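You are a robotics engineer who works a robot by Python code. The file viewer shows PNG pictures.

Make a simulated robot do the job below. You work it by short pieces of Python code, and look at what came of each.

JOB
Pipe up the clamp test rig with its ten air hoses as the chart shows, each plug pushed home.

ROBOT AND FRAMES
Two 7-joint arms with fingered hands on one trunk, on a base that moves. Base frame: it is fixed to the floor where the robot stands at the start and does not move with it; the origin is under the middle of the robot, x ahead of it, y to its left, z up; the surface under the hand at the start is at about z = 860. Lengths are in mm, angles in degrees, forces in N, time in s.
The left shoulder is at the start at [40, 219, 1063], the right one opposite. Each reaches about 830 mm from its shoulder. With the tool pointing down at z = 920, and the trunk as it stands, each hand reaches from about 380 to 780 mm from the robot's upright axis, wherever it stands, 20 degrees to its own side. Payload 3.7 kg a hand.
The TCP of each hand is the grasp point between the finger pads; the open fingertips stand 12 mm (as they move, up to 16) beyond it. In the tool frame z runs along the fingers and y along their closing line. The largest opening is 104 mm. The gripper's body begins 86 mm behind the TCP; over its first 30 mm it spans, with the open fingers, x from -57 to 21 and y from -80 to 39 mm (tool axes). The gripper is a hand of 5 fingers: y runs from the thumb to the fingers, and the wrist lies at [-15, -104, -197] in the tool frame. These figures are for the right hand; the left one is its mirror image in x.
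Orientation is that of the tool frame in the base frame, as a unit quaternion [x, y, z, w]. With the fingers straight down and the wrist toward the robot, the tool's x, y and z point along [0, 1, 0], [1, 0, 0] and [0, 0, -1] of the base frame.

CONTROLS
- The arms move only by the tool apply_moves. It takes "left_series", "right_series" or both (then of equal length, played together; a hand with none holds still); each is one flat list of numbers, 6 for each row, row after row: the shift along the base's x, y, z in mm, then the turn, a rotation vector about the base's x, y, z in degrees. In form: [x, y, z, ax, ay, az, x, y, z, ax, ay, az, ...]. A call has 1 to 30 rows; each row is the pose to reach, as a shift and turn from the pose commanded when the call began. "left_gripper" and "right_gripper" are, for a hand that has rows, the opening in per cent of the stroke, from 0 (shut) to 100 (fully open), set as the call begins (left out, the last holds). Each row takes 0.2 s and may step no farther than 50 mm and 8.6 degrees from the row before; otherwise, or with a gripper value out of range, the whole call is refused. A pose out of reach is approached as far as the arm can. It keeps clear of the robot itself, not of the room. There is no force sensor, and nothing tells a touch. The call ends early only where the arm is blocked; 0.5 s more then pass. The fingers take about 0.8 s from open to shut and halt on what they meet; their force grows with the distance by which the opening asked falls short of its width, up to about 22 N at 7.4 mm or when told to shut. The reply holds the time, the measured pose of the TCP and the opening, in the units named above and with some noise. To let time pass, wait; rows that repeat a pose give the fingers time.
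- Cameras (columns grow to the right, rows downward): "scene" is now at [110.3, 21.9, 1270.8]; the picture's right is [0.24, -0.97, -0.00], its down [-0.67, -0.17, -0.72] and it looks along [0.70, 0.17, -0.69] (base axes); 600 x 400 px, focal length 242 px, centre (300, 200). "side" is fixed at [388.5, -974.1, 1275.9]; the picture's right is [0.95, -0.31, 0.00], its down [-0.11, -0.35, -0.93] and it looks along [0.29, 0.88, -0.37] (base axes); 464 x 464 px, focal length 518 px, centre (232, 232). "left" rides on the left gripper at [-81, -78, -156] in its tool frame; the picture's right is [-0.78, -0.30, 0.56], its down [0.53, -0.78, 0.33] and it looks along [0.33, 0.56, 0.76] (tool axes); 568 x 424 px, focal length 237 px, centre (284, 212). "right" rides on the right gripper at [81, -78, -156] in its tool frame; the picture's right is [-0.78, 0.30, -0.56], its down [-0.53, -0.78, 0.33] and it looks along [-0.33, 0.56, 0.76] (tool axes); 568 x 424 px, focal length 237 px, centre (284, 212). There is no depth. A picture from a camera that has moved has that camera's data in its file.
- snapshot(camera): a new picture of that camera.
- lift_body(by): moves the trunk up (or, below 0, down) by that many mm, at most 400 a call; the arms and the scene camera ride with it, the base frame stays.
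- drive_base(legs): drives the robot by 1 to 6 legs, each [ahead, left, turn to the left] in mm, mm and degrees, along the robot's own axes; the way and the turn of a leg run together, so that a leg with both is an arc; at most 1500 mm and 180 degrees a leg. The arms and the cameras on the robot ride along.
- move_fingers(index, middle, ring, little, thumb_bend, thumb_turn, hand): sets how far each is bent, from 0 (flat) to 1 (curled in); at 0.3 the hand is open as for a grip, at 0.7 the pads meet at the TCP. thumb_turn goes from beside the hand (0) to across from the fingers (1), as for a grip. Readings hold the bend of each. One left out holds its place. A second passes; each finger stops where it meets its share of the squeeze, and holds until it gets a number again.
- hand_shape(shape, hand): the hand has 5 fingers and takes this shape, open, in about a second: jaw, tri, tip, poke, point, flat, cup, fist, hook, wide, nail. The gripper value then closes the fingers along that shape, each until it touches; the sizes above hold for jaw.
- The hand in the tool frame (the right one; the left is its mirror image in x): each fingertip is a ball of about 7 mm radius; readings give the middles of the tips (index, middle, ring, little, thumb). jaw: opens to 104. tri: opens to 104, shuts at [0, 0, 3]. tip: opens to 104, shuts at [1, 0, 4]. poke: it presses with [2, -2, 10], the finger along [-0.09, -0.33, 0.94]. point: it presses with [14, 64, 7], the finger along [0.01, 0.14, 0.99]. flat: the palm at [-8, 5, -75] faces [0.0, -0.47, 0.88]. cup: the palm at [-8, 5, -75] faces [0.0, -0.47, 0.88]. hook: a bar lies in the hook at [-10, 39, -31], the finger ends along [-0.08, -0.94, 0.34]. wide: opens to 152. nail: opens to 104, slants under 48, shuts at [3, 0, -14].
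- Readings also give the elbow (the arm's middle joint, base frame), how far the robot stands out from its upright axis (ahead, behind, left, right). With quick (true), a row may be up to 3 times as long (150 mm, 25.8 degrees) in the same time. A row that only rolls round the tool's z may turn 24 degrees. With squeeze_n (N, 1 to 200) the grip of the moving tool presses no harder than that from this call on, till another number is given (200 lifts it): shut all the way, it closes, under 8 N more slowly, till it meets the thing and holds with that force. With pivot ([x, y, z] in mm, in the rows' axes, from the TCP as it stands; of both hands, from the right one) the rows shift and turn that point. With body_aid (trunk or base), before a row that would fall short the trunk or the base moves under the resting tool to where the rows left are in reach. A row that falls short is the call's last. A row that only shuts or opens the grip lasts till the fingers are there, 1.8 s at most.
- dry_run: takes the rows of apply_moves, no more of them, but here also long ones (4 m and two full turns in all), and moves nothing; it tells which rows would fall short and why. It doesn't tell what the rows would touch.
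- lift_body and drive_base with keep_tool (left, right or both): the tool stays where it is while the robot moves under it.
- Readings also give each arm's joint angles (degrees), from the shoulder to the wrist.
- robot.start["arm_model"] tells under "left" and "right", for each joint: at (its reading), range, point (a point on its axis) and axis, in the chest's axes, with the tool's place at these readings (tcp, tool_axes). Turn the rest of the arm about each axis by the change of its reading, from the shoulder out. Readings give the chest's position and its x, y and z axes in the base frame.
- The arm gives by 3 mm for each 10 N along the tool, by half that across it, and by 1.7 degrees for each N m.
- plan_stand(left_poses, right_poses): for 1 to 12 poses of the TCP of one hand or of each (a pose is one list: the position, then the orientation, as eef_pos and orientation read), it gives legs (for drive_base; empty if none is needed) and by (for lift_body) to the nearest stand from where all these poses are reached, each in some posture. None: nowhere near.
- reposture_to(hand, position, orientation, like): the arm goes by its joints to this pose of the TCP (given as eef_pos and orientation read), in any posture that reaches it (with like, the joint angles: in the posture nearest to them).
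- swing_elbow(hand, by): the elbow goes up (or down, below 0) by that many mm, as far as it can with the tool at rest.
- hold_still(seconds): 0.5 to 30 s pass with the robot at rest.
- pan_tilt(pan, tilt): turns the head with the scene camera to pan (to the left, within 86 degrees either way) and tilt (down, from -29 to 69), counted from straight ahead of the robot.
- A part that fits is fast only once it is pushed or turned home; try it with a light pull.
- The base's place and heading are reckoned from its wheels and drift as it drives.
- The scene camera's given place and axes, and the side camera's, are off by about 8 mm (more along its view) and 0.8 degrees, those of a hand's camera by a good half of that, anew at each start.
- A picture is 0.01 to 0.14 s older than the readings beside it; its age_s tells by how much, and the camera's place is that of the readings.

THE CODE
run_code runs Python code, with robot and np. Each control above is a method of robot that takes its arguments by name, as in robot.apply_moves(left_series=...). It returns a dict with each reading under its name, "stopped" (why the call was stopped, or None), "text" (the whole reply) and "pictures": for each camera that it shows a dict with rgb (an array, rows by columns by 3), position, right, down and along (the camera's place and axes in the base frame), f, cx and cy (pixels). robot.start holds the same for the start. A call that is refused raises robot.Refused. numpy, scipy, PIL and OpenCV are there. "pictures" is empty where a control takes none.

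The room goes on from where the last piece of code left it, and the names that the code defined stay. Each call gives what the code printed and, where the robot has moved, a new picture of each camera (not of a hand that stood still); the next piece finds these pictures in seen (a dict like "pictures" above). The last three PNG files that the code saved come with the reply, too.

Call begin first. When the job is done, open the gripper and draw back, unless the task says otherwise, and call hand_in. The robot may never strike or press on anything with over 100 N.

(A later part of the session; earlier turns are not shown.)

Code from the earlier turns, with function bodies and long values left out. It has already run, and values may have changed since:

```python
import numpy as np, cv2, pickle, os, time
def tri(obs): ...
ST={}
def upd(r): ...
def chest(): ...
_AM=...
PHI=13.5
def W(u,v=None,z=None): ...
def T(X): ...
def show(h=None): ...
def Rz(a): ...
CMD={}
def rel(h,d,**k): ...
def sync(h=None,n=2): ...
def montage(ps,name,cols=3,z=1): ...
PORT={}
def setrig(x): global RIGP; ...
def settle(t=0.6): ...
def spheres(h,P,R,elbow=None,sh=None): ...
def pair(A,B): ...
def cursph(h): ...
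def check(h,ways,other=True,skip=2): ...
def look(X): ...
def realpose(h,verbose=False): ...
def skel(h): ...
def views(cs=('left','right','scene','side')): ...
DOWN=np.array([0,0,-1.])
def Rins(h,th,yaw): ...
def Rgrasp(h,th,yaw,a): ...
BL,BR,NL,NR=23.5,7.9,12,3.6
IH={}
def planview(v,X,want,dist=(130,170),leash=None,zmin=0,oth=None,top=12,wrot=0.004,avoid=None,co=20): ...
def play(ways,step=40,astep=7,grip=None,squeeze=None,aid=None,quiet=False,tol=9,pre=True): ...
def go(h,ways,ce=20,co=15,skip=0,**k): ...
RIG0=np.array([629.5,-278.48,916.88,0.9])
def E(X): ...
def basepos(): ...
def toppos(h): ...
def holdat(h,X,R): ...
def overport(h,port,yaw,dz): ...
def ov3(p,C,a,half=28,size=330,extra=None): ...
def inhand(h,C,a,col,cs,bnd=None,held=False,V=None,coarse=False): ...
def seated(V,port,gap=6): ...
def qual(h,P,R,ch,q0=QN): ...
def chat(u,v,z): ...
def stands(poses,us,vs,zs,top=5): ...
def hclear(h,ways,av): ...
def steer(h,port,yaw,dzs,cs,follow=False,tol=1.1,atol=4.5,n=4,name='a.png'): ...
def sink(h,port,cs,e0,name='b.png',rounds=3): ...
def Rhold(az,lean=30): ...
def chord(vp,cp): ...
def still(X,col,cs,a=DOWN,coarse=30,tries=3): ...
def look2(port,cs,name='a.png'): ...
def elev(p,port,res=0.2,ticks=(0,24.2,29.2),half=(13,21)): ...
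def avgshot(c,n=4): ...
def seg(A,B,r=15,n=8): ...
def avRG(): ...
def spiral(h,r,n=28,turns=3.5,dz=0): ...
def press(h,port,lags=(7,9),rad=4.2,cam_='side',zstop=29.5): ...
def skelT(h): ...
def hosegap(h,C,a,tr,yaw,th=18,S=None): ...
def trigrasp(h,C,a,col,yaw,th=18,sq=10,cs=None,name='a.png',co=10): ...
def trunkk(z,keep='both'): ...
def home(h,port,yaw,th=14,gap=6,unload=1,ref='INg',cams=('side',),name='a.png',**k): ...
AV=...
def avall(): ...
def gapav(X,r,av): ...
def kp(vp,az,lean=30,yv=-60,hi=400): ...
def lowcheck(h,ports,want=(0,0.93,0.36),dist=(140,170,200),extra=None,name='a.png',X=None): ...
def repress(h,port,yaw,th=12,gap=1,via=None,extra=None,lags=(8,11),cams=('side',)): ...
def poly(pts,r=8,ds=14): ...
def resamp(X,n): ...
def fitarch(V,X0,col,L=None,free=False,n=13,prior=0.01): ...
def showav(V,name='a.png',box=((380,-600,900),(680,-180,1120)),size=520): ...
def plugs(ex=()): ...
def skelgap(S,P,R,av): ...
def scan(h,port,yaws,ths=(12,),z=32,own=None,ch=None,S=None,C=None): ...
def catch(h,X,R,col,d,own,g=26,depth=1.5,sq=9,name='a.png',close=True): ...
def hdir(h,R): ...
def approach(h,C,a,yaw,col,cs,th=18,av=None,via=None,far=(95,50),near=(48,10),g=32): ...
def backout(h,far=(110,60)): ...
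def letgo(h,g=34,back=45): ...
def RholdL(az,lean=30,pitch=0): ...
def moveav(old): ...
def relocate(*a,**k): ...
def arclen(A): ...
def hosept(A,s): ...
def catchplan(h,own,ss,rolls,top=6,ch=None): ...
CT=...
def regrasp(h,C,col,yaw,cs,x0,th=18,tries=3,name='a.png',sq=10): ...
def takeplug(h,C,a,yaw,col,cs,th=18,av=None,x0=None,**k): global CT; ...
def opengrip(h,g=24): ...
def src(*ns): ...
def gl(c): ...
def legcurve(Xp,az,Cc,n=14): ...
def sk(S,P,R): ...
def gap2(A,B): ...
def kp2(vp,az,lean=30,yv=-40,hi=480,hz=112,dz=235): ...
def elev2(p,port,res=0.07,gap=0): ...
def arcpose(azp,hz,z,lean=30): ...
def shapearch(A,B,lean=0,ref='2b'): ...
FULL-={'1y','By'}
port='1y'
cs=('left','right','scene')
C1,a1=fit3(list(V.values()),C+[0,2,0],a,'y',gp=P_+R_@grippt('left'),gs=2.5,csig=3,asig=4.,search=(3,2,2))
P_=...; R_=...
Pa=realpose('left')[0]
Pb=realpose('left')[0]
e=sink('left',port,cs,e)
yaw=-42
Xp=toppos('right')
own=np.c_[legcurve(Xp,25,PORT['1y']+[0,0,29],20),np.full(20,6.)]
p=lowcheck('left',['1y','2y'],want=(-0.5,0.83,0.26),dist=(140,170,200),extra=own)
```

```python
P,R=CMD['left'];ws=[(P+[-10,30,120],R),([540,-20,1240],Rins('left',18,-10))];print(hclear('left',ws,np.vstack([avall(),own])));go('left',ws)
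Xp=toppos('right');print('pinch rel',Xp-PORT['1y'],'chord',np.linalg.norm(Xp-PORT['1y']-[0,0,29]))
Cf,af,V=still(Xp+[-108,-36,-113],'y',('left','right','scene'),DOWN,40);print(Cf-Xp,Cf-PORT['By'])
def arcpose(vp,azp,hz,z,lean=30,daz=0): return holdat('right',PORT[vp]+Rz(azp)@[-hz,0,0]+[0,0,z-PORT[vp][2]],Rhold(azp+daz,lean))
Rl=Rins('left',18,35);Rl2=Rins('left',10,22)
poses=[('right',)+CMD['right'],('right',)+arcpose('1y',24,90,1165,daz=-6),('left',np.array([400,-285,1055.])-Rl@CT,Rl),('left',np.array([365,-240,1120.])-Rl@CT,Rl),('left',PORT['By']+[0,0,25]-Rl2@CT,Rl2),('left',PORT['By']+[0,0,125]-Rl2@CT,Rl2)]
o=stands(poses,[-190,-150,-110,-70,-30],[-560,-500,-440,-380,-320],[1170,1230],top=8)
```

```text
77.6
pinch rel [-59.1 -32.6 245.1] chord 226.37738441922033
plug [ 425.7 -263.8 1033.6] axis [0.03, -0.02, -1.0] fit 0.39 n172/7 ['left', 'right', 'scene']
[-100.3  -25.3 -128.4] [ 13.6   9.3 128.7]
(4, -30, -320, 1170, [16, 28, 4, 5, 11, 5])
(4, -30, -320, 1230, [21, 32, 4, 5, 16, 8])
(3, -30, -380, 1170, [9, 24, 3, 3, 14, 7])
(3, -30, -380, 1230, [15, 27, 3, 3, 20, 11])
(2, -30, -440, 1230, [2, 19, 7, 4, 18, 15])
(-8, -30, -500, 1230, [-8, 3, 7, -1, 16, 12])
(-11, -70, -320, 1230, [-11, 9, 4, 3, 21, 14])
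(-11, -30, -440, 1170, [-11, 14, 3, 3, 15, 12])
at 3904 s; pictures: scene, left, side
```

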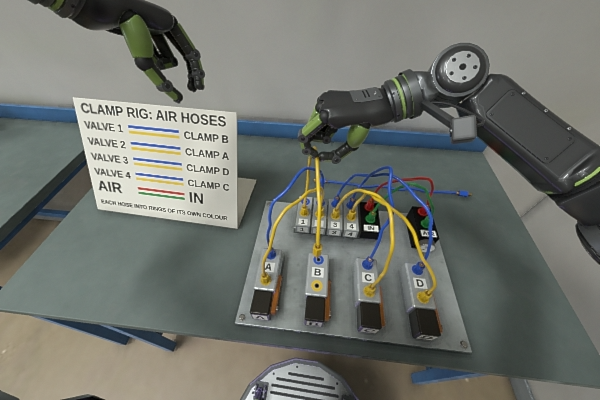

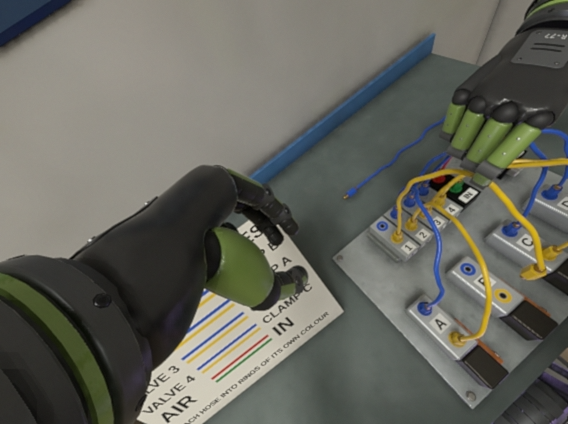

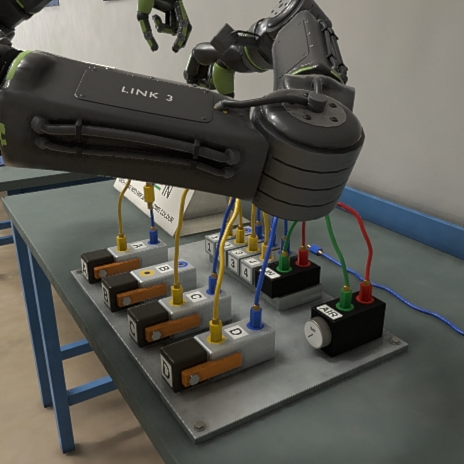

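```python
print(_AM['left']['rng'].tolist())
def chat2(u,v,z,hd=0):
    p_,cR=chat(u,v,z);return p_,Rz(hd+PHI+RIGP[3]-RIG0[3]-ST['robot x, y, heading'][2])@cR
Rl=Rins('left',18,8);Rl2=Rins('left',12,20)
poses=[('right',)+CMD['right'],('right',)+holdat('right',[520,-300,1150],Rhold(-15,30)),('left',np.array([420,-273,1030.])-Rl@CT,Rl),('left',np.array([415,-235,1140.])-Rl@CT,Rl),('left',PORT['By']+[0,0,25]-Rl2@CT,Rl2),('left',PORT['By']+[0,0,125]-Rl2@CT,Rl2)]
for h_,P_,R_ in poses: print(h_,qual(h_,P_,R_,chat2(-50,-380,1230))[:2])
out=[]
for hd in(0,15,30):
  for u in(-110,-70,-30):
    for v in(-520,-450,-380,-310):
        ch=chat2(u,v,1230,hd);s_=[qual(h_,P_,R_,ch)[0] for h_,P_,R_ in poses];out.append((round(min(s_)),hd,u,v,np.round(s_).astype(int).tolist()))
out.sort(key=lambda o:-o[0]);print(*out[:10],sep='\n');print(*[o for o in out if o[1]==0][:3],sep='\n')
```

```text
[[-66.0, 170.0], [-23.0, 147.0], [-147.0, 147.0], [2.0, 144.0], [-164.0, 164.0], [-115.0, 115.0], [-172.0, 172.0]]
right (np.float64(-0.21064416933948138), array([ 87.2,  -2.3, -53.7,  24.8, 120.2, -84.7, -74.8]))
right (np.float64(45.36981370409276), array([ 75.8,  29.4, -62.7,  84.1, 100.3, -45.4, -26.2]))
left (np.float64(22.951231637835164), array([ 72.2,  39.1, -71.9, 121. ,  47.2, -80.4,  85.6]))
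left (np.float64(24.06402782093953), array([ 85.1,  43.7, -63.8, 119.9,  65.7, -86.7,  79.3]))
left (np.float64(26.087159504283463), array([ 61.5,  32.1, -79.3, 117.6,  28.4, -88.9,  97.8]))
left (np.float64(17.524125893450815), array([ 74.4,  31.5, -74. , 121.3,  43.5, -97.5,  97.3]))
(34, 30, -70, -520, [34, 38, 41, 43, 39, 39])
(34, 30, -30, -520, [48, 34, 44, 42, 42, 38])
(30, 30, -70, -450, [43, 36, 33, 36, 30, 30])
(29, 30, -30, -450, [46, 29, 38, 39, 35, 33])
(27, 15, -70, -380, [27, 42, 41, 35, 34, 27])
(26, 15, -30, -450, [36, 39, 29, 32, 30, 26])
(25, 30, -110, -450, [27, 38, 28, 30, 25, 25])
(24, 15, -70, -310, [31, 46, 31, 32, 25, 24])
(24, 15, -30, -520, [24, 38, 29, 34, 29, 25])
(23, 30, -30, -380, [39, 27, 28, 32, 24, 23])
(15, 0, -30, -380, [16, 44, 19, 20, 22, 15])
(11, 0, -30, -310, [23, 48, 25, 22, 19, 11])
(1, 0, -30, -450, [1, 40, 16, 19, 18, 14])
at 3904 s; pictures: none, as the robot has not moved
```

```python
def drive(u,v,keep=None,reloc=True,hd=0):
    tgt=E([u,v,0]);tgt[2]=0;d=W(tgt-basepos());h0=ST['robot x, y, heading'][2]
    d=Rz(-h0)@d;turn=PHI+RIGP[3]-RIG0[3]+hd-h0
    legs=[[float(d[0]),float(d[1]),0.0]]+([[0.0,0.0,float(turn)]] if abs(turn)>1 else [])
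    kw=dict(legs=legs)
    if keep: kw['keep_tool']=keep
    r=upd(robot.drive_base(**kw))
    if r['stopped']: print('DRIVE STOPPED',r['stopped'])
    if reloc: look(E([560,-380,900]))
    settle(0.6);sync(n=1)
    if reloc: relocate()
ws=[holdat('right',[522,-270,1160],Rhold(2,30)),holdat('right',[516,-298,1150],Rhold(-15,30))];print(hclear('right',ws,avall()));check('right',ws)
go('right',ws,step=8,astep=4);settle(0.8)
t_=np.array(ST['right_fingertips']);print('gap',t_[0,1]-t_[4,1])
drive(-55,-400,keep='right',hd=15);show('right');show('left')
Xp=toppos('right');print('pinch rel',Xp-PORT['1y'],'chord',np.linalg.norm(Xp-PORT['1y']-[0,0,29]))
cs=('left','right','scene','side')
Cf,af,V=still(Xp+Rz(-15)@[-103,0,-125],'y',cs,DOWN,45);montage([ov3(p,Cf,af,35,220) for p in V.values()],'a.png',4);print(Cf-Xp,Cf-PORT['By'])
```

```text
50.5
right ikerr 0.0 env (221.3, 'valves', 5) other (201.2, (3, 0)) q [ 79.1  54.1 -72.7 123.4  91.  -33.5  -1.8] elb [ 386.7 -748.6 1203.5]
gap 16.3
rig at [-6.02, 77.87, 0.0, 6.39] marks 6 rms 0.11 base [ -56.9 -395.1    0. ]
right T [ 520.8 -290.4 1132.8] z [0.13, 0.48, -0.87] y [0.22, 0.84, 0.5] open 0.0 q [79.7, 51.7, -71.2, 98.8, 99.1, -35.3, -15.0] elb [ 352.8 -734.5 1196.1]
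left T [ 302.3   -2.  1234.5] z [0.03, -0.31, -0.95] y [1.0, 0.09, 0.0] open 25.8 q [100.1, 64.8, -65.3, 102.8, 100.1, -81.1, 32.3] elb [ -47.2  132.2 1260.9]
pinch rel [-70.6 -95.3 225. ] chord 229.0551850542151
plug [ 414.9 -278.1 1015.7] axis [0.0, 0.0, -1.0] fit 0.42 n176/2 ['left', 'right', 'scene']
[-100.3   22.7 -126.2] [  1.9  -5.2 110.8]
at 3916 s; pictures: scene, right, left, side, a.png
```

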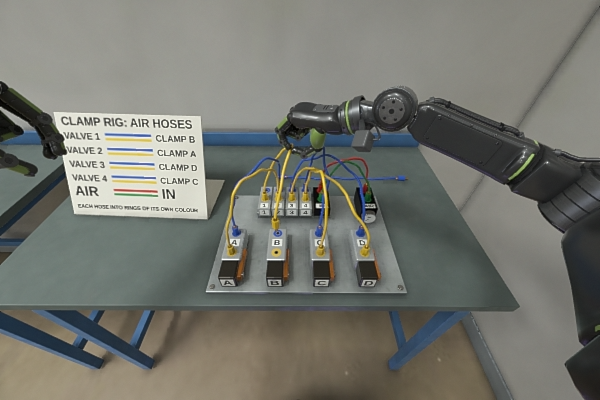

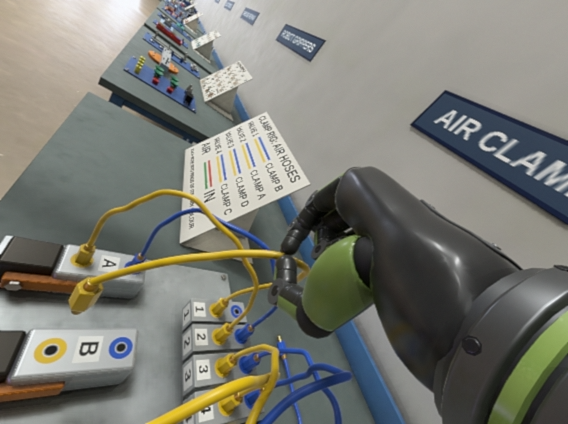

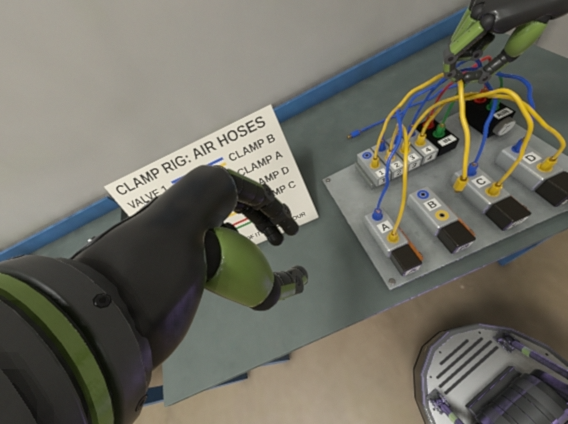

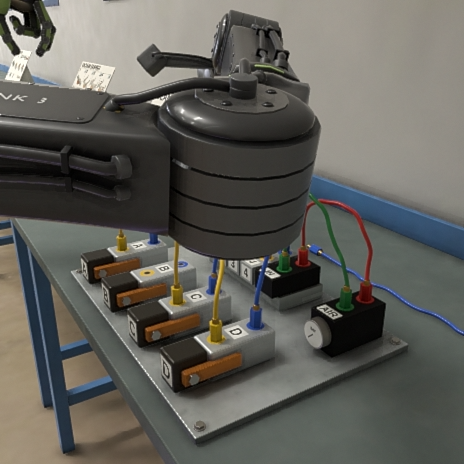

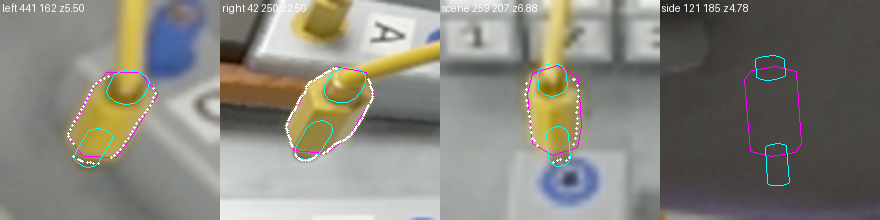

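```python
rel('right',[0,0,8],step=5);settle(1);Xp=toppos('right');Cf,af,V=still(Cf+[0,0,8],'y',('left','right','scene'),af,20)
fl=np.c_[legcurve(Xp,-13,Cf+[0,0,17],20),np.full(20,3.)];SRw=skel('right');SLo=skelT('left')
for th in(14,18):
  for yw in(5,12,20):
    Rl=Rgrasp('left',th,yw,af);Pl=Cf-Rl@CT;dd=hdir('left',Rl);o=[]
    for off in((0,0),(26,2),(26,20),(30,60),(35,110)):
        S_=sk(SLo,Pl+dd*off[0]+[0,0,off[1]],Rl);o.append((round(gap2(S_,SRw)),round(gap2(S_,fl[:-2])),round(gap2(S_,avall()))))
    print(th,yw,'pair',pair(spheres('left',Pl,Rl),cursph('right'))[0],'holder/own/arches',o,'mg',round(qual('left',Pl,Rl,chest())[0]))
```

```text
plug [ 413.2 -279.2 1027. ] axis [0.0, 0.0, -1.0] fit 0.48 n176/3 ['left', 'right', 'scene']
14 5 pair 60.2 holder/own/arches [(65, 7, 23), (82, 30, 5), (76, 20, 9), (69, 16, 34), (65, 28, 61)] mg 36
14 12 pair 53.7 holder/own/arches [(54, 9, 25), (77, 30, 8), (75, 20, 14), (75, 17, 35), (71, 31, 63)] mg 33
14 20 pair 40.9 holder/own/arches [(41, 12, 28), (65, 30, 13), (62, 20, 20), (71, 19, 37), (78, 34, 66)] mg 27
18 5 pair 63.6 holder/own/arches [(73, 12, 18), (86, 31, 1), (79, 20, 7), (71, 17, 32), (66, 29, 60)] mg 35
18 12 pair 65.0 holder/own/arches [(65, 14, 21), (89, 31, 6), (85, 20, 11), (77, 18, 34), (73, 31, 62)] mg 34
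18 20 pair 52.7 holder/own/arches [(53, 16, 24), (77, 31, 11), (75, 20, 18), (84, 19, 36), (80, 34, 65)] mg 30
at 3919 s; pictures: scene, right, side
```

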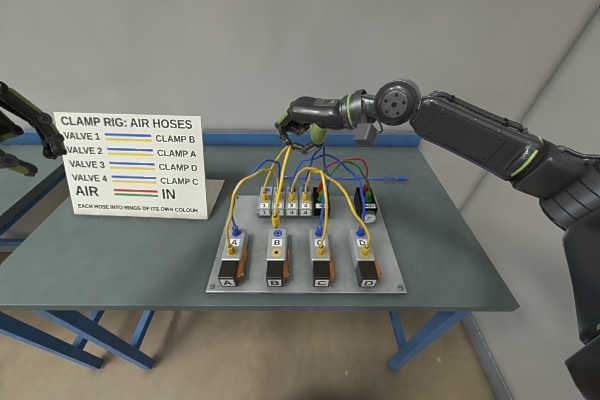

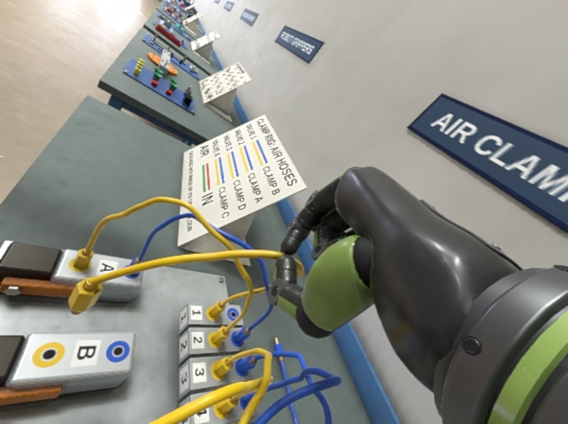

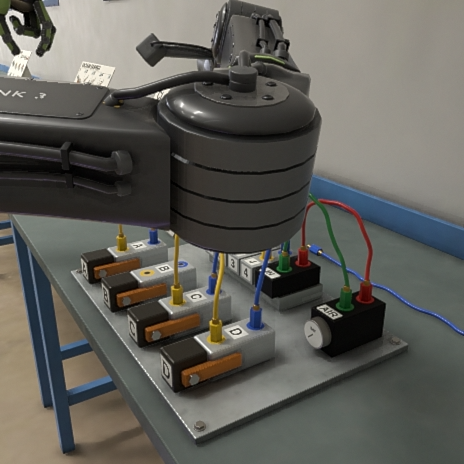

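```python
port='By';yaw=20;cs=('left','right','scene')
look(PORT[port]+[0,0,60]);settle(0.5)
C,a=takeplug('left',Cf,af,yaw,'y',cs,av=avall(),via=[([370,-190,1200],Rgrasp('left',18,12,af))],far=(38,110),near=(28,20))
print(ST['left_fingertips'],IH['left'])
```

```text
hose clearance 22.0 pair at grasp (52.8, (17, 17))
plug [ 414.6 -280.1 1025.5] axis [0.01, 0.03, -1.0] fit 0.57 n176/7 ['left', 'right', 'scene']
left c [0.3 0.7 4.9] th 19.7 ph 0.0 open 32.9 tips y [ 24.1  23.  -24.4] rings [7, 6, 4] fit 0.57 n154 sd [0.4 0.6]
left c [ 1.9 -0.5  4.4] th 12.5 ph -5.1 open 6.0 tips y [  7.5   9.4 -14.1] rings [8, 6, 4] fit 0.33 n75 sd [0.4 0.6]
[[-8.1, 7.5, 4.5], [9.3, 9.4, 5.4], [25.4, -6.6, -62.7], [35.8, -6.9, -69.0], [-0.7, -14.1, 2.2]] (array([ 1.9, -0.5,  4.4]), array([ 0.2, -0.1,  1. ]))
at 3934 s; pictures: scene, left, side, b.png
```

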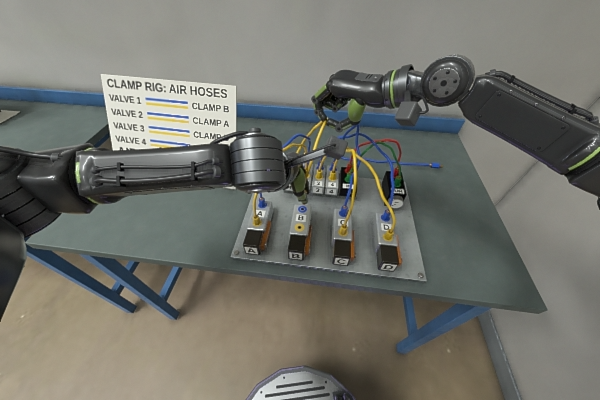

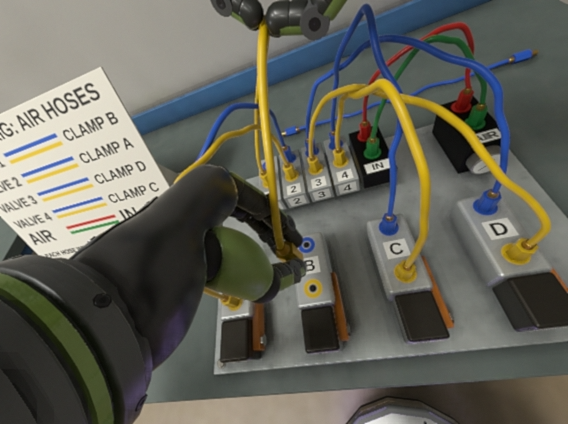

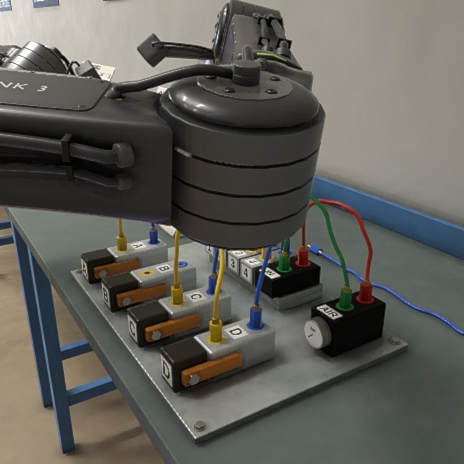

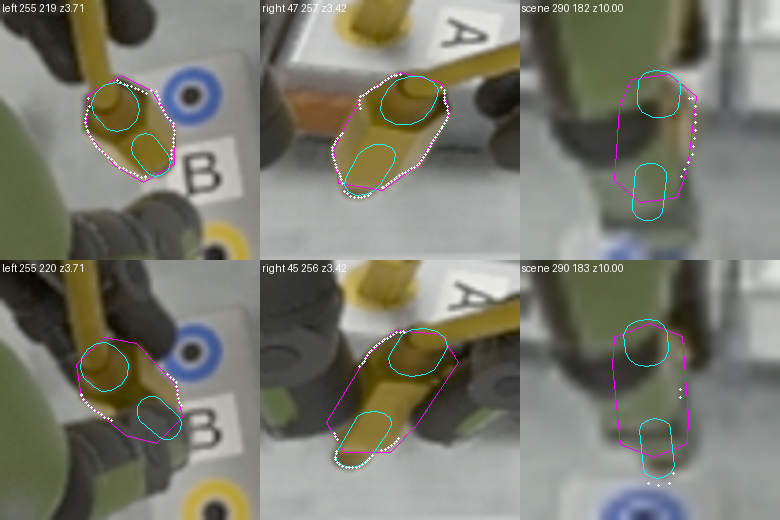

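```python
go('right',[holdat('right',[516,-262,1156],Rhold(0,30))],step=8,astep=4,co=10);settle(0.5)
letgo('right',30,45);P,R=CMD['right']
ws=[(P+[-10,-45,15],R)];print(hclear('right',ws,avall()));go('right',ws,step=20);settle(0.5)
r=upd(robot.swing_elbow(hand='right',by=120.0));sync(n=1);print(T(ST['right_elbow']))
cs=('left','right','side')
C,a,V=inhand('left',C,a,'y',cs,held=True);montage([ov3(p,C,a,30,260) for p in V.values()],'a.png',4)
```

```text
86.7
[ 334.7 -739.8 1309.6]
left c [ 0.9 -0.7  2. ] th 9.9 ph -7.3 open 6.3 tips y [  7.2   9.1 -14.1] rings [8, 6, 6] fit 0.28 n85 sd [0.5 0.7]
at 3944 s; pictures: scene, right, side, a.png
```

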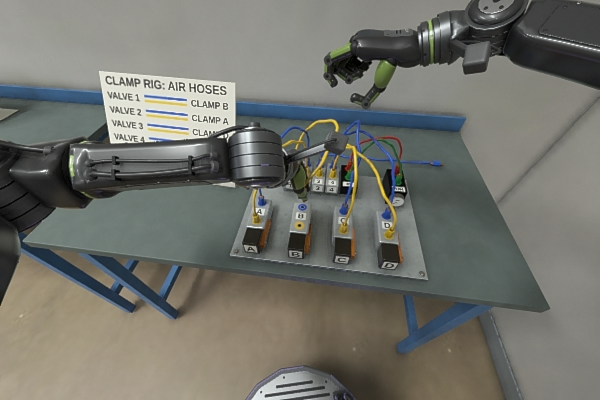

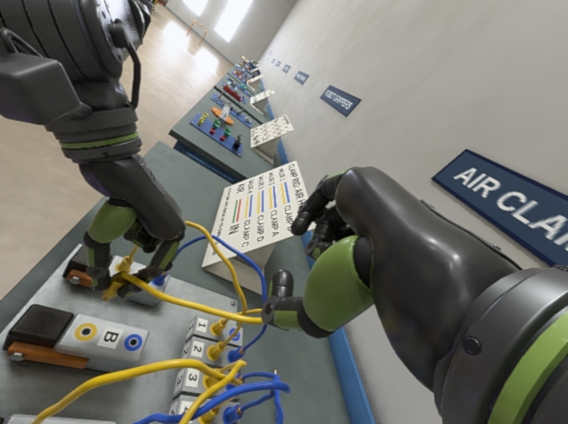

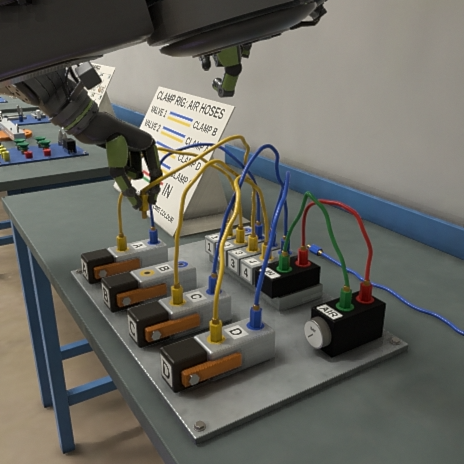

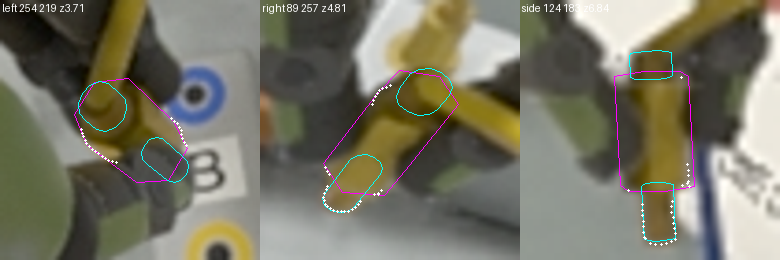

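```python
P,R=overport('left',port,yaw,15)
ws=[(P+[0,-4,45],R),(P,R)];S_=skelT('left');print([round(skelgap(S_,w_[0],w_[1],avall())) for w_ in ws]);check('left',ws)
go('left',ws,ce=5,skip=2,step=10,astep=3);settle(0.8)
e,V=steer('left',port,yaw,[9,3],cs);print(ST['left_fingertips'])
```

```text
[30, 23]
left ikerr 0.0 env (49.9, 'clamps', 5) other (127.3, (4, 1)) q [  81.2   16.8 -100.3  109.2   31.6  -77.7  104.8] elb [ 173.7   -1.4 1174.3]
tip-port [-0.9  0.1 13.8] tilt 1.2 c [ 0.4 -0.2  3.3] th 9 ph -6 fit 0.34 n54 lag [-2.5  0.1  0.2] [5, 4, 4]
tip-port [0.6 1.9 6.5] tilt 3.0 c [0.6 0.1 6.2] th 12 ph -6 fit 0.32 n53 lag [-1.3  0.   0.3] [5, 4, 5]
tip-port [-0.1  0.3  3.8] tilt 2.8 c [1.2 0.9 6. ] th 12 ph -7 fit 0.49 n52 lag [-1.2  0.3  1.2] [5, 3, 5]
=> e [-0.2 -0.1  4.1] tilt 2.2
[[-8.7, 7.2, 4.5], [9.1, 9.1, 4.8], [24.9, -4.4, -66.3], [37.2, -5.7, -70.6], [-0.7, -14.1, 2.2]]
at 3949 s; pictures: scene, left, side, a.png
```

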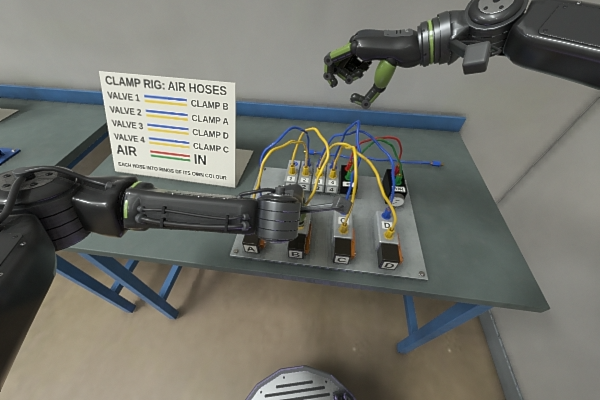

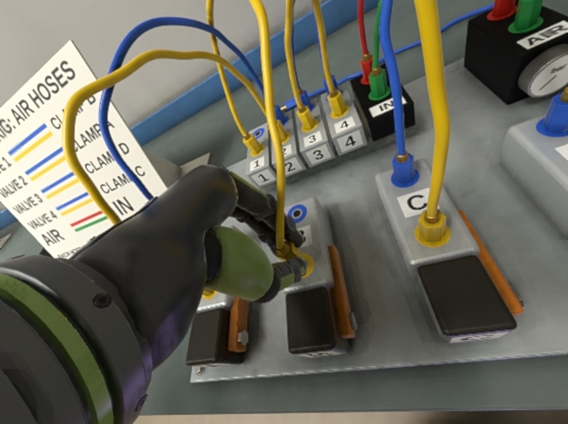

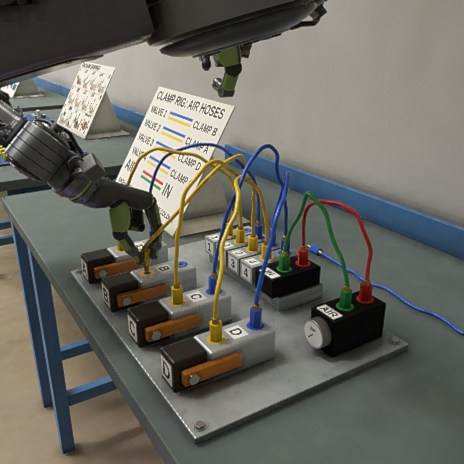

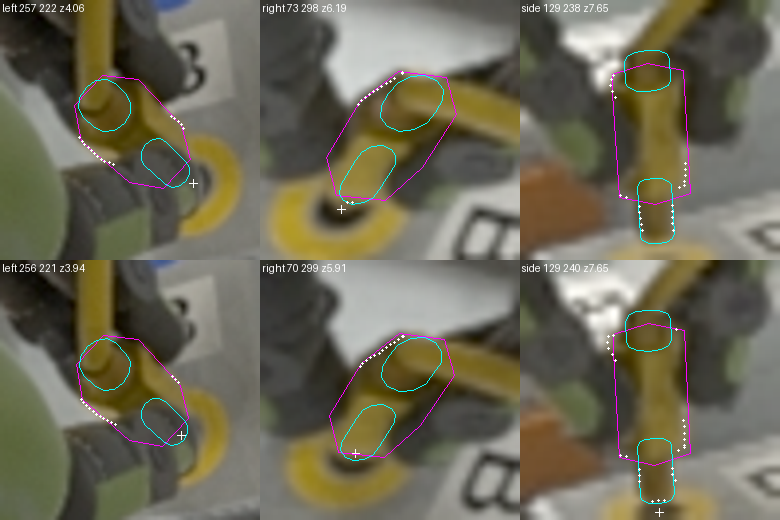

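```python
e=sink('left',port,cs,e);print(ST['left_fingertips'])
```

```text
[ 2.3 -0.4 -3.9] lag 0.1 | [ 0.3  0.  -7.2] lag 0.3
tip-port [-0.9  1.8 -6.3] tilt 3.0 c [2.7 1.  4.6] th 13 ph -8 fit 0.49 n38 lag [-0.2  0.5  2. ] [4, 3, 4]
[[-8.7, 7.2, 4.5], [8.9, 9.1, 4.9], [24.9, -4.4, -66.3], [37.2, -5.7, -70.6], [-0.7, -14.1, 2.2]]
at 3959 s; pictures: scene, left, side, b.png
```

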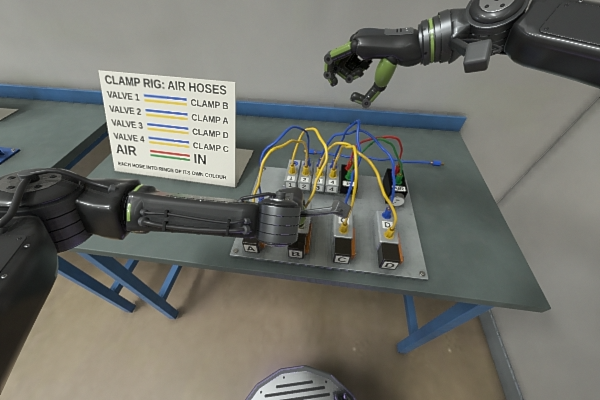

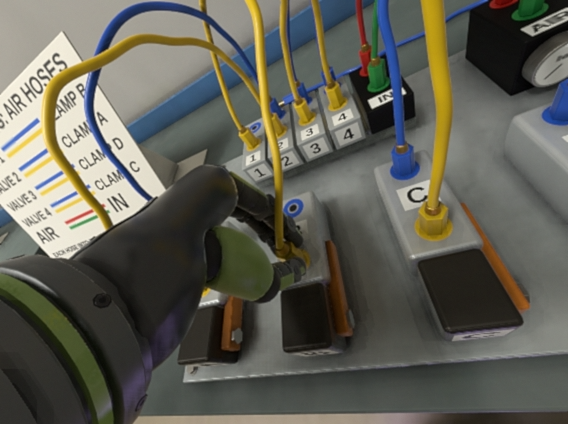

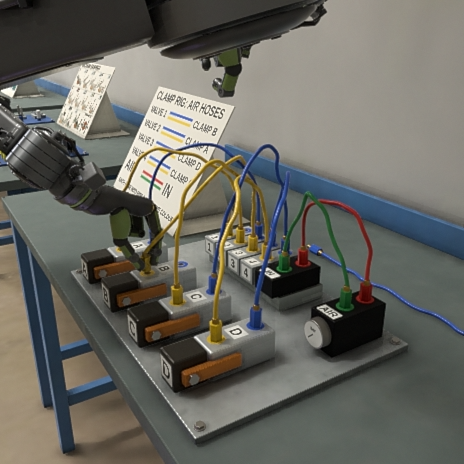

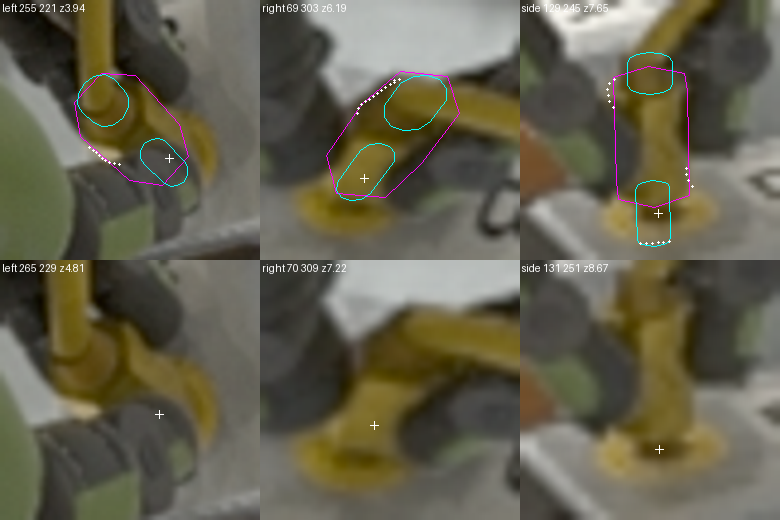

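```python
home('left',port,yaw,th=14,gap=5.5,cams=('side',),ref='Cy',lags=(7,9,11),zstop=29)
```

```text
c[-0.3  0.2] z36.6 | p lag6 z34.5 r11.2 c[1.8 0.1] | w lag5 z31.6 r10.3 c[-0.8  1.6] | p lag8 z30.5 r11.2 c[2.8 0.4] | w lag6 z27.4 r10.8 c[0.2 1.7]
at 3986 s; pictures: scene, left, side, a.png
```

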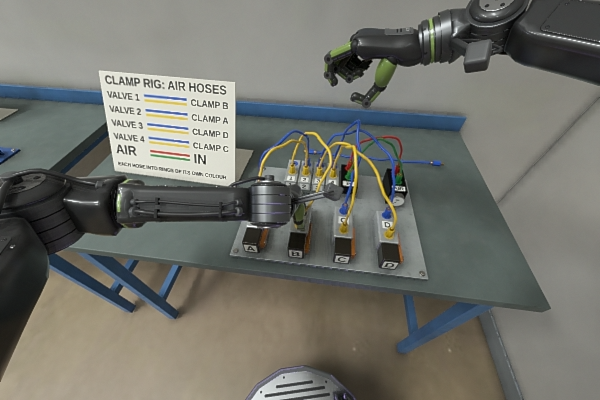

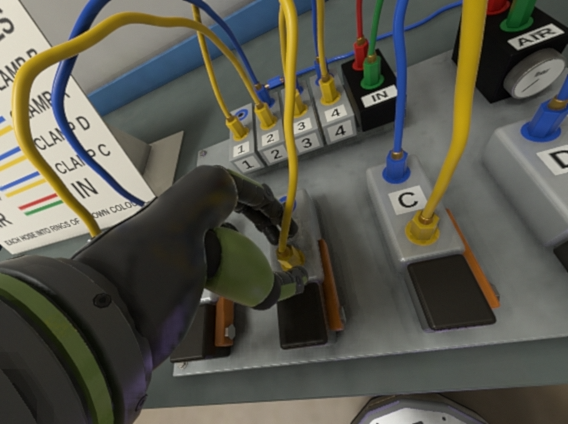

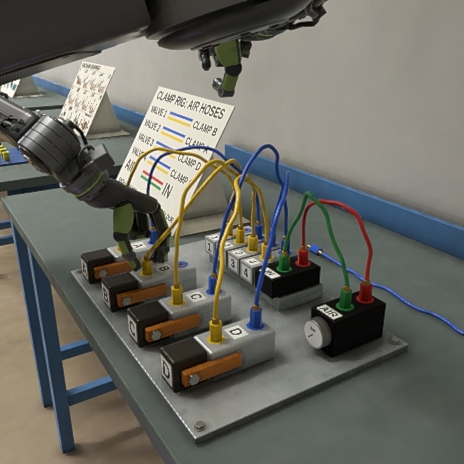

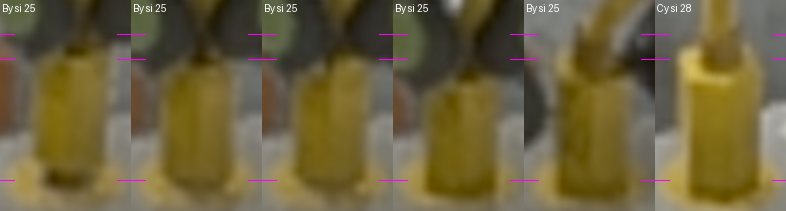

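```python
P,R=CMD['left'];dd=hdir('left',R);ws=[(P+dd*18+[0,0,5],R),(P+dd*18+[-30,-5,45],R),(P+dd*18+[-60,0,170],R)]
S_=skelT('left');print([round(skelgap(S_,w_[0],w_[1],np.vstack([avall(),plugs()]))) for w_ in ws]);check('left',ws)
go('left',ws,ce=5,skip=2,step=12);FULL.add('By');settle(1)
V=views(('left','right','scene','side'))
init=np.array([PORT['1y']+[0,0,29],PORT['1y']+[0,0,90],PORT['1y']+[-25,-20,160],[520,-270,1075],[470,-285,1020],PORT['By']+[0,0,29]])
AV['1y']=fitarch(V,poly(init)[:,:3].tolist()+[PORT['By']+[0,0,29]],'y',L=400,caps=(15,8,4))
AV['2b']=fitarch(V,AV['2b'],'b',L=400,caps=(10,4))
showav(V,box=((380,-420,900),(680,-100,1120)));print(np.round(AV['1y'][::2,:3]))
```

```text
[6, 27, 81]
left ikerr 0.0 env (39.3, 'clamps', 2) other (129.1, (4, 0)) q [ 97.7  26.8 -84.2 123.4  62.5 -85.8 101. ] elb [ 138.9   40.6 1264. ]
y len 392 apex [ 533.9 -246.9 1068.8] cost 755
b len 393 apex [ 528.  -214.4 1085.4] cost 691
[[ 586. -205.  946.]
 [ 605. -203.  961.]
 [ 606. -208.  981.]
 [ 601. -216. 1001.]
 [ 591. -224. 1019.]
 [ 574. -231. 1034.]
 [ 557. -234. 1049.]
 [ 540. -240. 1066.]
 [ 529. -258. 1064.]
 [ 516. -285. 1049.]
 [ 495. -306. 1036.]
 [ 472. -310. 1018.]
 [ 454. -305.  996.]
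 [ 439. -295.  973.]
 [ 423. -283.  951.]]
at 3991 s; pictures: scene, left, side, a.png
```

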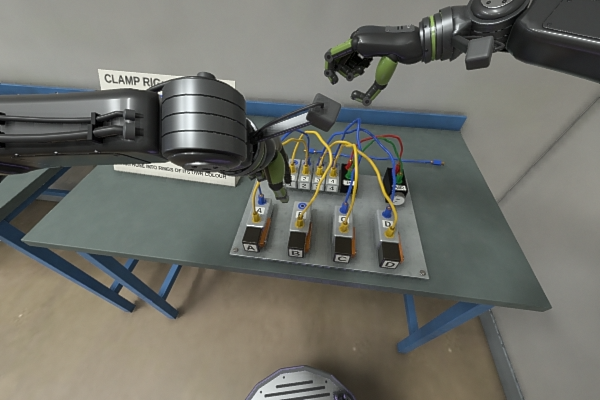

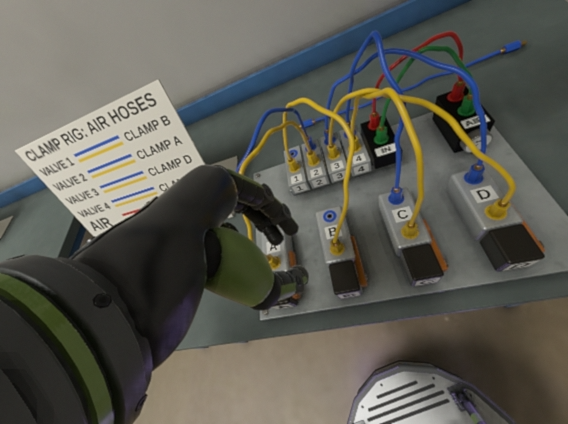

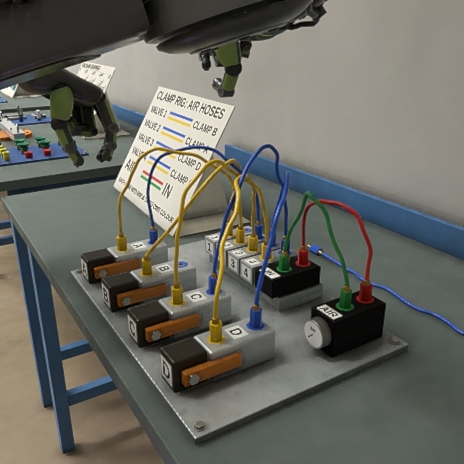

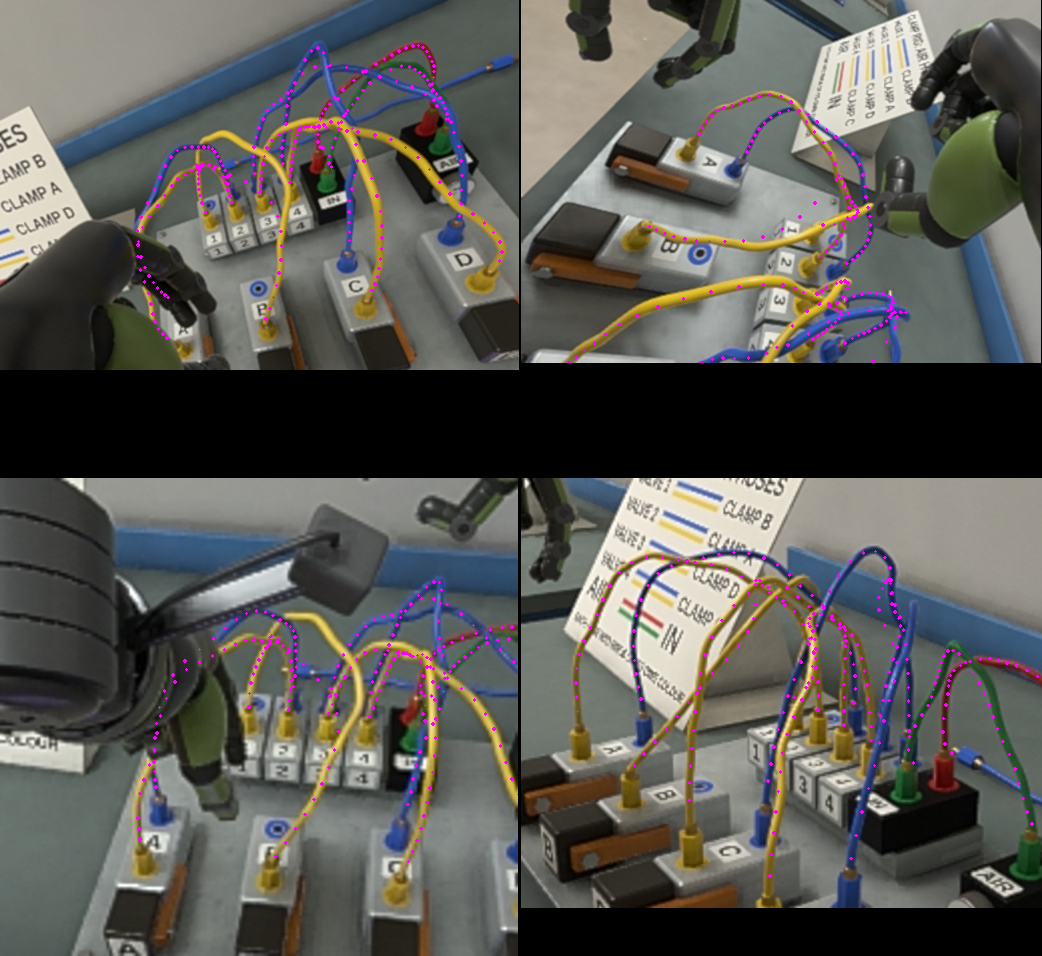

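```python
A1,e1=tri([(V['left'],294,101),(V['scene'],308,131),(V['side'],232,159)]);print(A1,e1)
init=np.array([PORT['1y']+[0,0,29],PORT['1y']+[0,0,90],(PORT['1y']+[0,0,150]+A1)/2+[8,5,0],A1,[535,-290,1070],[495,-308,1036],[454,-305,996],PORT['By']+[0,0,29]])
AV['1y']=fitarch(V,poly(init)[:,:3].tolist()+[PORT['By']+[0,0,29]],'y',L=400,caps=(8,4),prior=0.03)
showav(V,box=((380,-420,900),(680,-100,1120)),name='b.png');print(np.round(AV['1y'][::2,:3]))
p=lowcheck('left',['By'],want=(-0.75,0.6,0.28),dist=(140,170,200))
montage([elev2(p,k_) for k_ in('By',)],'a.png',3);print(p['nring'])
seated({'left':p},'By',0.5);
```

```text
[ 571.2 -254.3 1070.4] [np.float64(2.1224754857518233), np.float64(1.1112954850907126), np.float64(0.28901657694176053)]
y len 407 apex [ 549.6 -282.7 1072.9] cost 221
[[ 586. -205.  946.]
 [ 601. -206.  968.]
 [ 602. -213.  992.]
 [ 596. -221. 1015.]
 [ 588. -232. 1038.]
 [ 580. -248. 1060.]
 [ 564. -268. 1071.]
 [ 545. -288. 1073.]
 [ 524. -307. 1069.]
 [ 503. -319. 1057.]
 [ 483. -319. 1038.]
 [ 468. -310. 1015.]
 [ 452. -303.  993.]
 [ 437. -294.  971.]
 [ 422. -282.  949.]]
view left (0, -15, -45, (0.75, -0.4), 200) off 20 P [ 396.4 -123.1  942.5] {'env': np.float64(26.0), 'oth': np.float64(143.0), 'mg': np.float64(25.0), 'el': array([  52.,   97., 1150.])}
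hose clearance -9.0
Traceback (most recent call last):
  File "code383", line 5, in <module>
    p=lowcheck('left',['By'],want=(-0.75,0.6,0.28),dist=(140,170,200))
RuntimeError: view path touches a hose
at 3991 s; pictures: b.png
```

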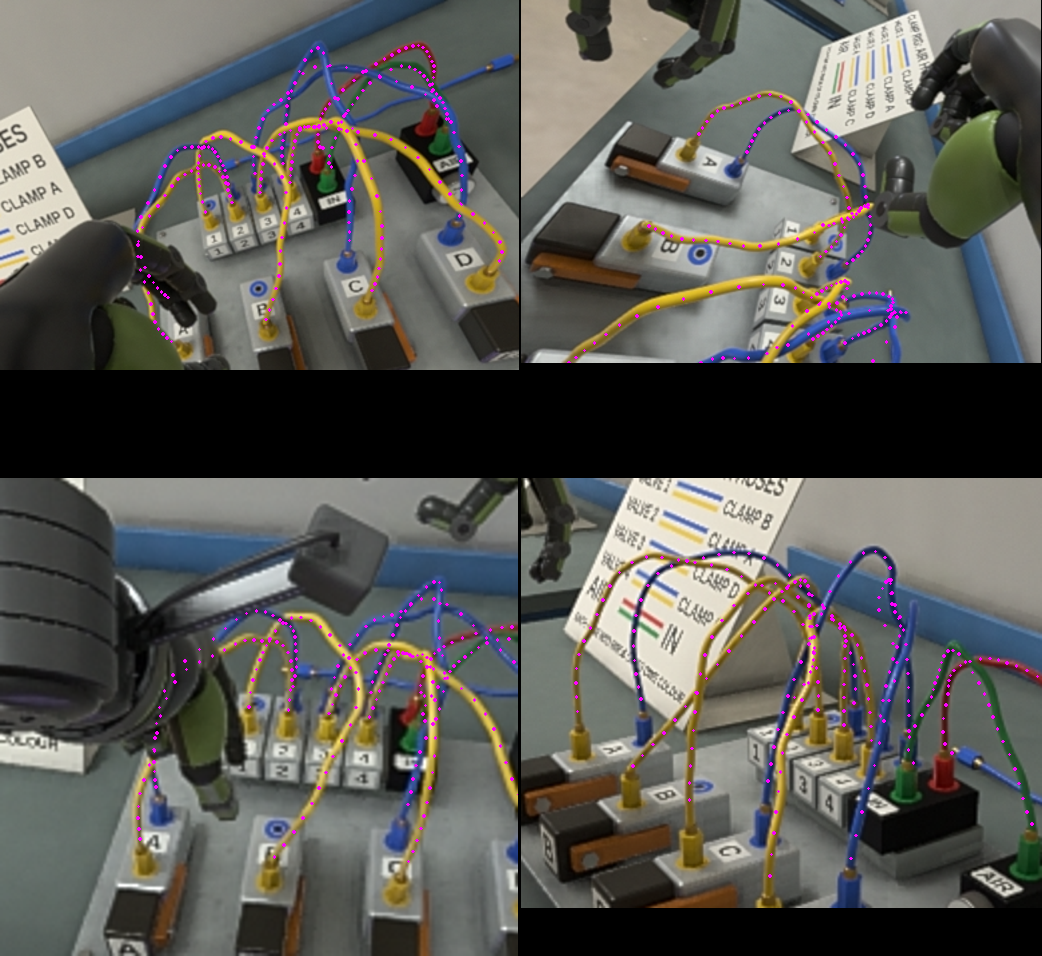

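```python
print('Bb left');scan('left','Bb',range(0,41,10),ths=(6,13),ch=chat2(-55,-400,1230,15))
print('1b');scan('left','1b',range(-60,-19,10),ths=(13,),ch=chat2(100,-330,1230,0))
av_=avall()+[0,0,0,8]
for want in((-0.93,0.25,0.27),(-0.95,-0.1,0.3)):
    w=planview('left',PORT['By']+[0,0,10],want,dist=(150,180,210),avoid=av_)
    if w is not None: print(hclear('left',[w],av_))
```

```text
Bb left
6 0 {'2y': (12, -16), '2b': (23, -6), '1y': (12, 12)} mg 39 env (46.1, 'clamps')
6 10 {'2y': (15, -6), '2b': (27, -1), '1y': (7, 7), 'plugs': (20, 20)} mg 37 env (46.2, 'clamps')
6 20 {'2y': (19, -6), '2b': (27, -4), '1y': (2, 2)} mg 34 env (46.1, 'clamps')
6 30 {'4y': (16, 16), '2y': (23, -2), '2b': (27, 3), '1y': (0, 0), 'plugs': (23, 19)} mg 29 env (46.0, 'clamps')
6 40 {'4y': (3, 3), '2y': (27, 0), '2b': (31, 13), '1y': (-4, -4), 'plugs': (27, 17)} mg 22 env (45.8, 'clamps')
13 0 {'2y': (-1, -32), '2b': (14, -16), '1y': (13, 13)} mg 42 env (46.1, 'clamps')
13 10 {'2y': (8, -17), '2b': (17, -12), '1y': (8, 8), 'plugs': (20, 20)} mg 40 env (46.0, 'clamps')
13 20 {'2y': (15, -15), '2b': (20, -11), '1y': (4, 4), 'plugs': (20, 20)} mg 38 env (45.9, 'clamps')
13 30 {'2y': (17, -12), '2b': (20, 0), '1y': (0, 0), 'plugs': (22, 17)} mg 34 env (45.8, 'clamps')
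13 40 {'2y': (22, -4), '2b': (25, 7), '1y': (-2, -2), 'plugs': (26, 14)} mg 26 env (45.7, 'clamps')
1b
13 -60 {'2b': (3, 3), '1y': (19, 19), 'plugs': (8, 8)} mg 50 env (34.5, 'chart')
13 -50 {'2b': (7, 7), '1y': (16, 16), 'plugs': (9, 9)} mg 56 env (45.6, 'valves')
13 -40 {'2b': (11, 11), '1y': (12, 12), 'plugs': (10, 10)} mg 54 env (45.6, 'valves')
13 -30 {'2b': (13, 13), '1y': (8, 8), 'plugs': (12, 12)} mg 51 env (45.7, 'valves')
13 -20 {'2b': (16, 16), '1y': (4, 4), 'plugs': (10, 10)} mg 47 env (45.8, 'valves')
view left (30, -15, -60, (0.45, 0.45), 180) off 7 P [ 440.8 -255.9  993. ] {'env': np.float64(65.0), 'oth': np.float64(127.0), 'mg': np.float64(39.0), 'el': array([  53.,   68., 1078.])}
0.4
view left (15, -15, -60, (0.45, 0.45), 150) off 5 P [ 463.2 -247.7  981.8] {'env': np.float64(56.0), 'oth': np.float64(122.0), 'mg': np.float64(34.0), 'el': array([ 116.,   47., 1125.])}
-1.5
at 3991 s; pictures: none, as the robot has not moved
```

```python
w=planview('left',PORT['By']+[0,0,10],(-0.93,0.25,0.27),dist=(150,180,210),avoid=av_)
ws=[(w[0]+[-70,5,50],w[1]),w];print(hclear('left',ws,av_));go('left',ws,ce=10);settle(0.8);p=avgshot('left');print(p['nring'])
montage([elev2(p,k_) for k_ in('By','Cy')],'a.png',3);seated({'left':p},'By',0.5);
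```

```text
view left (30, -15, -60, (0.45, 0.45), 180) off 7 P [ 440.8 -255.9  993. ] {'env': np.float64(65.0), 'oth': np.float64(127.0), 'mg': np.float64(39.0), 'el': array([  53.,   68., 1078.])}
0.4
2
By gap 0.3 lean [-0.3 -1.9] fit 0.23 n60 sd 0.46
at 3996 s; pictures: scene, left, side, a.png
```

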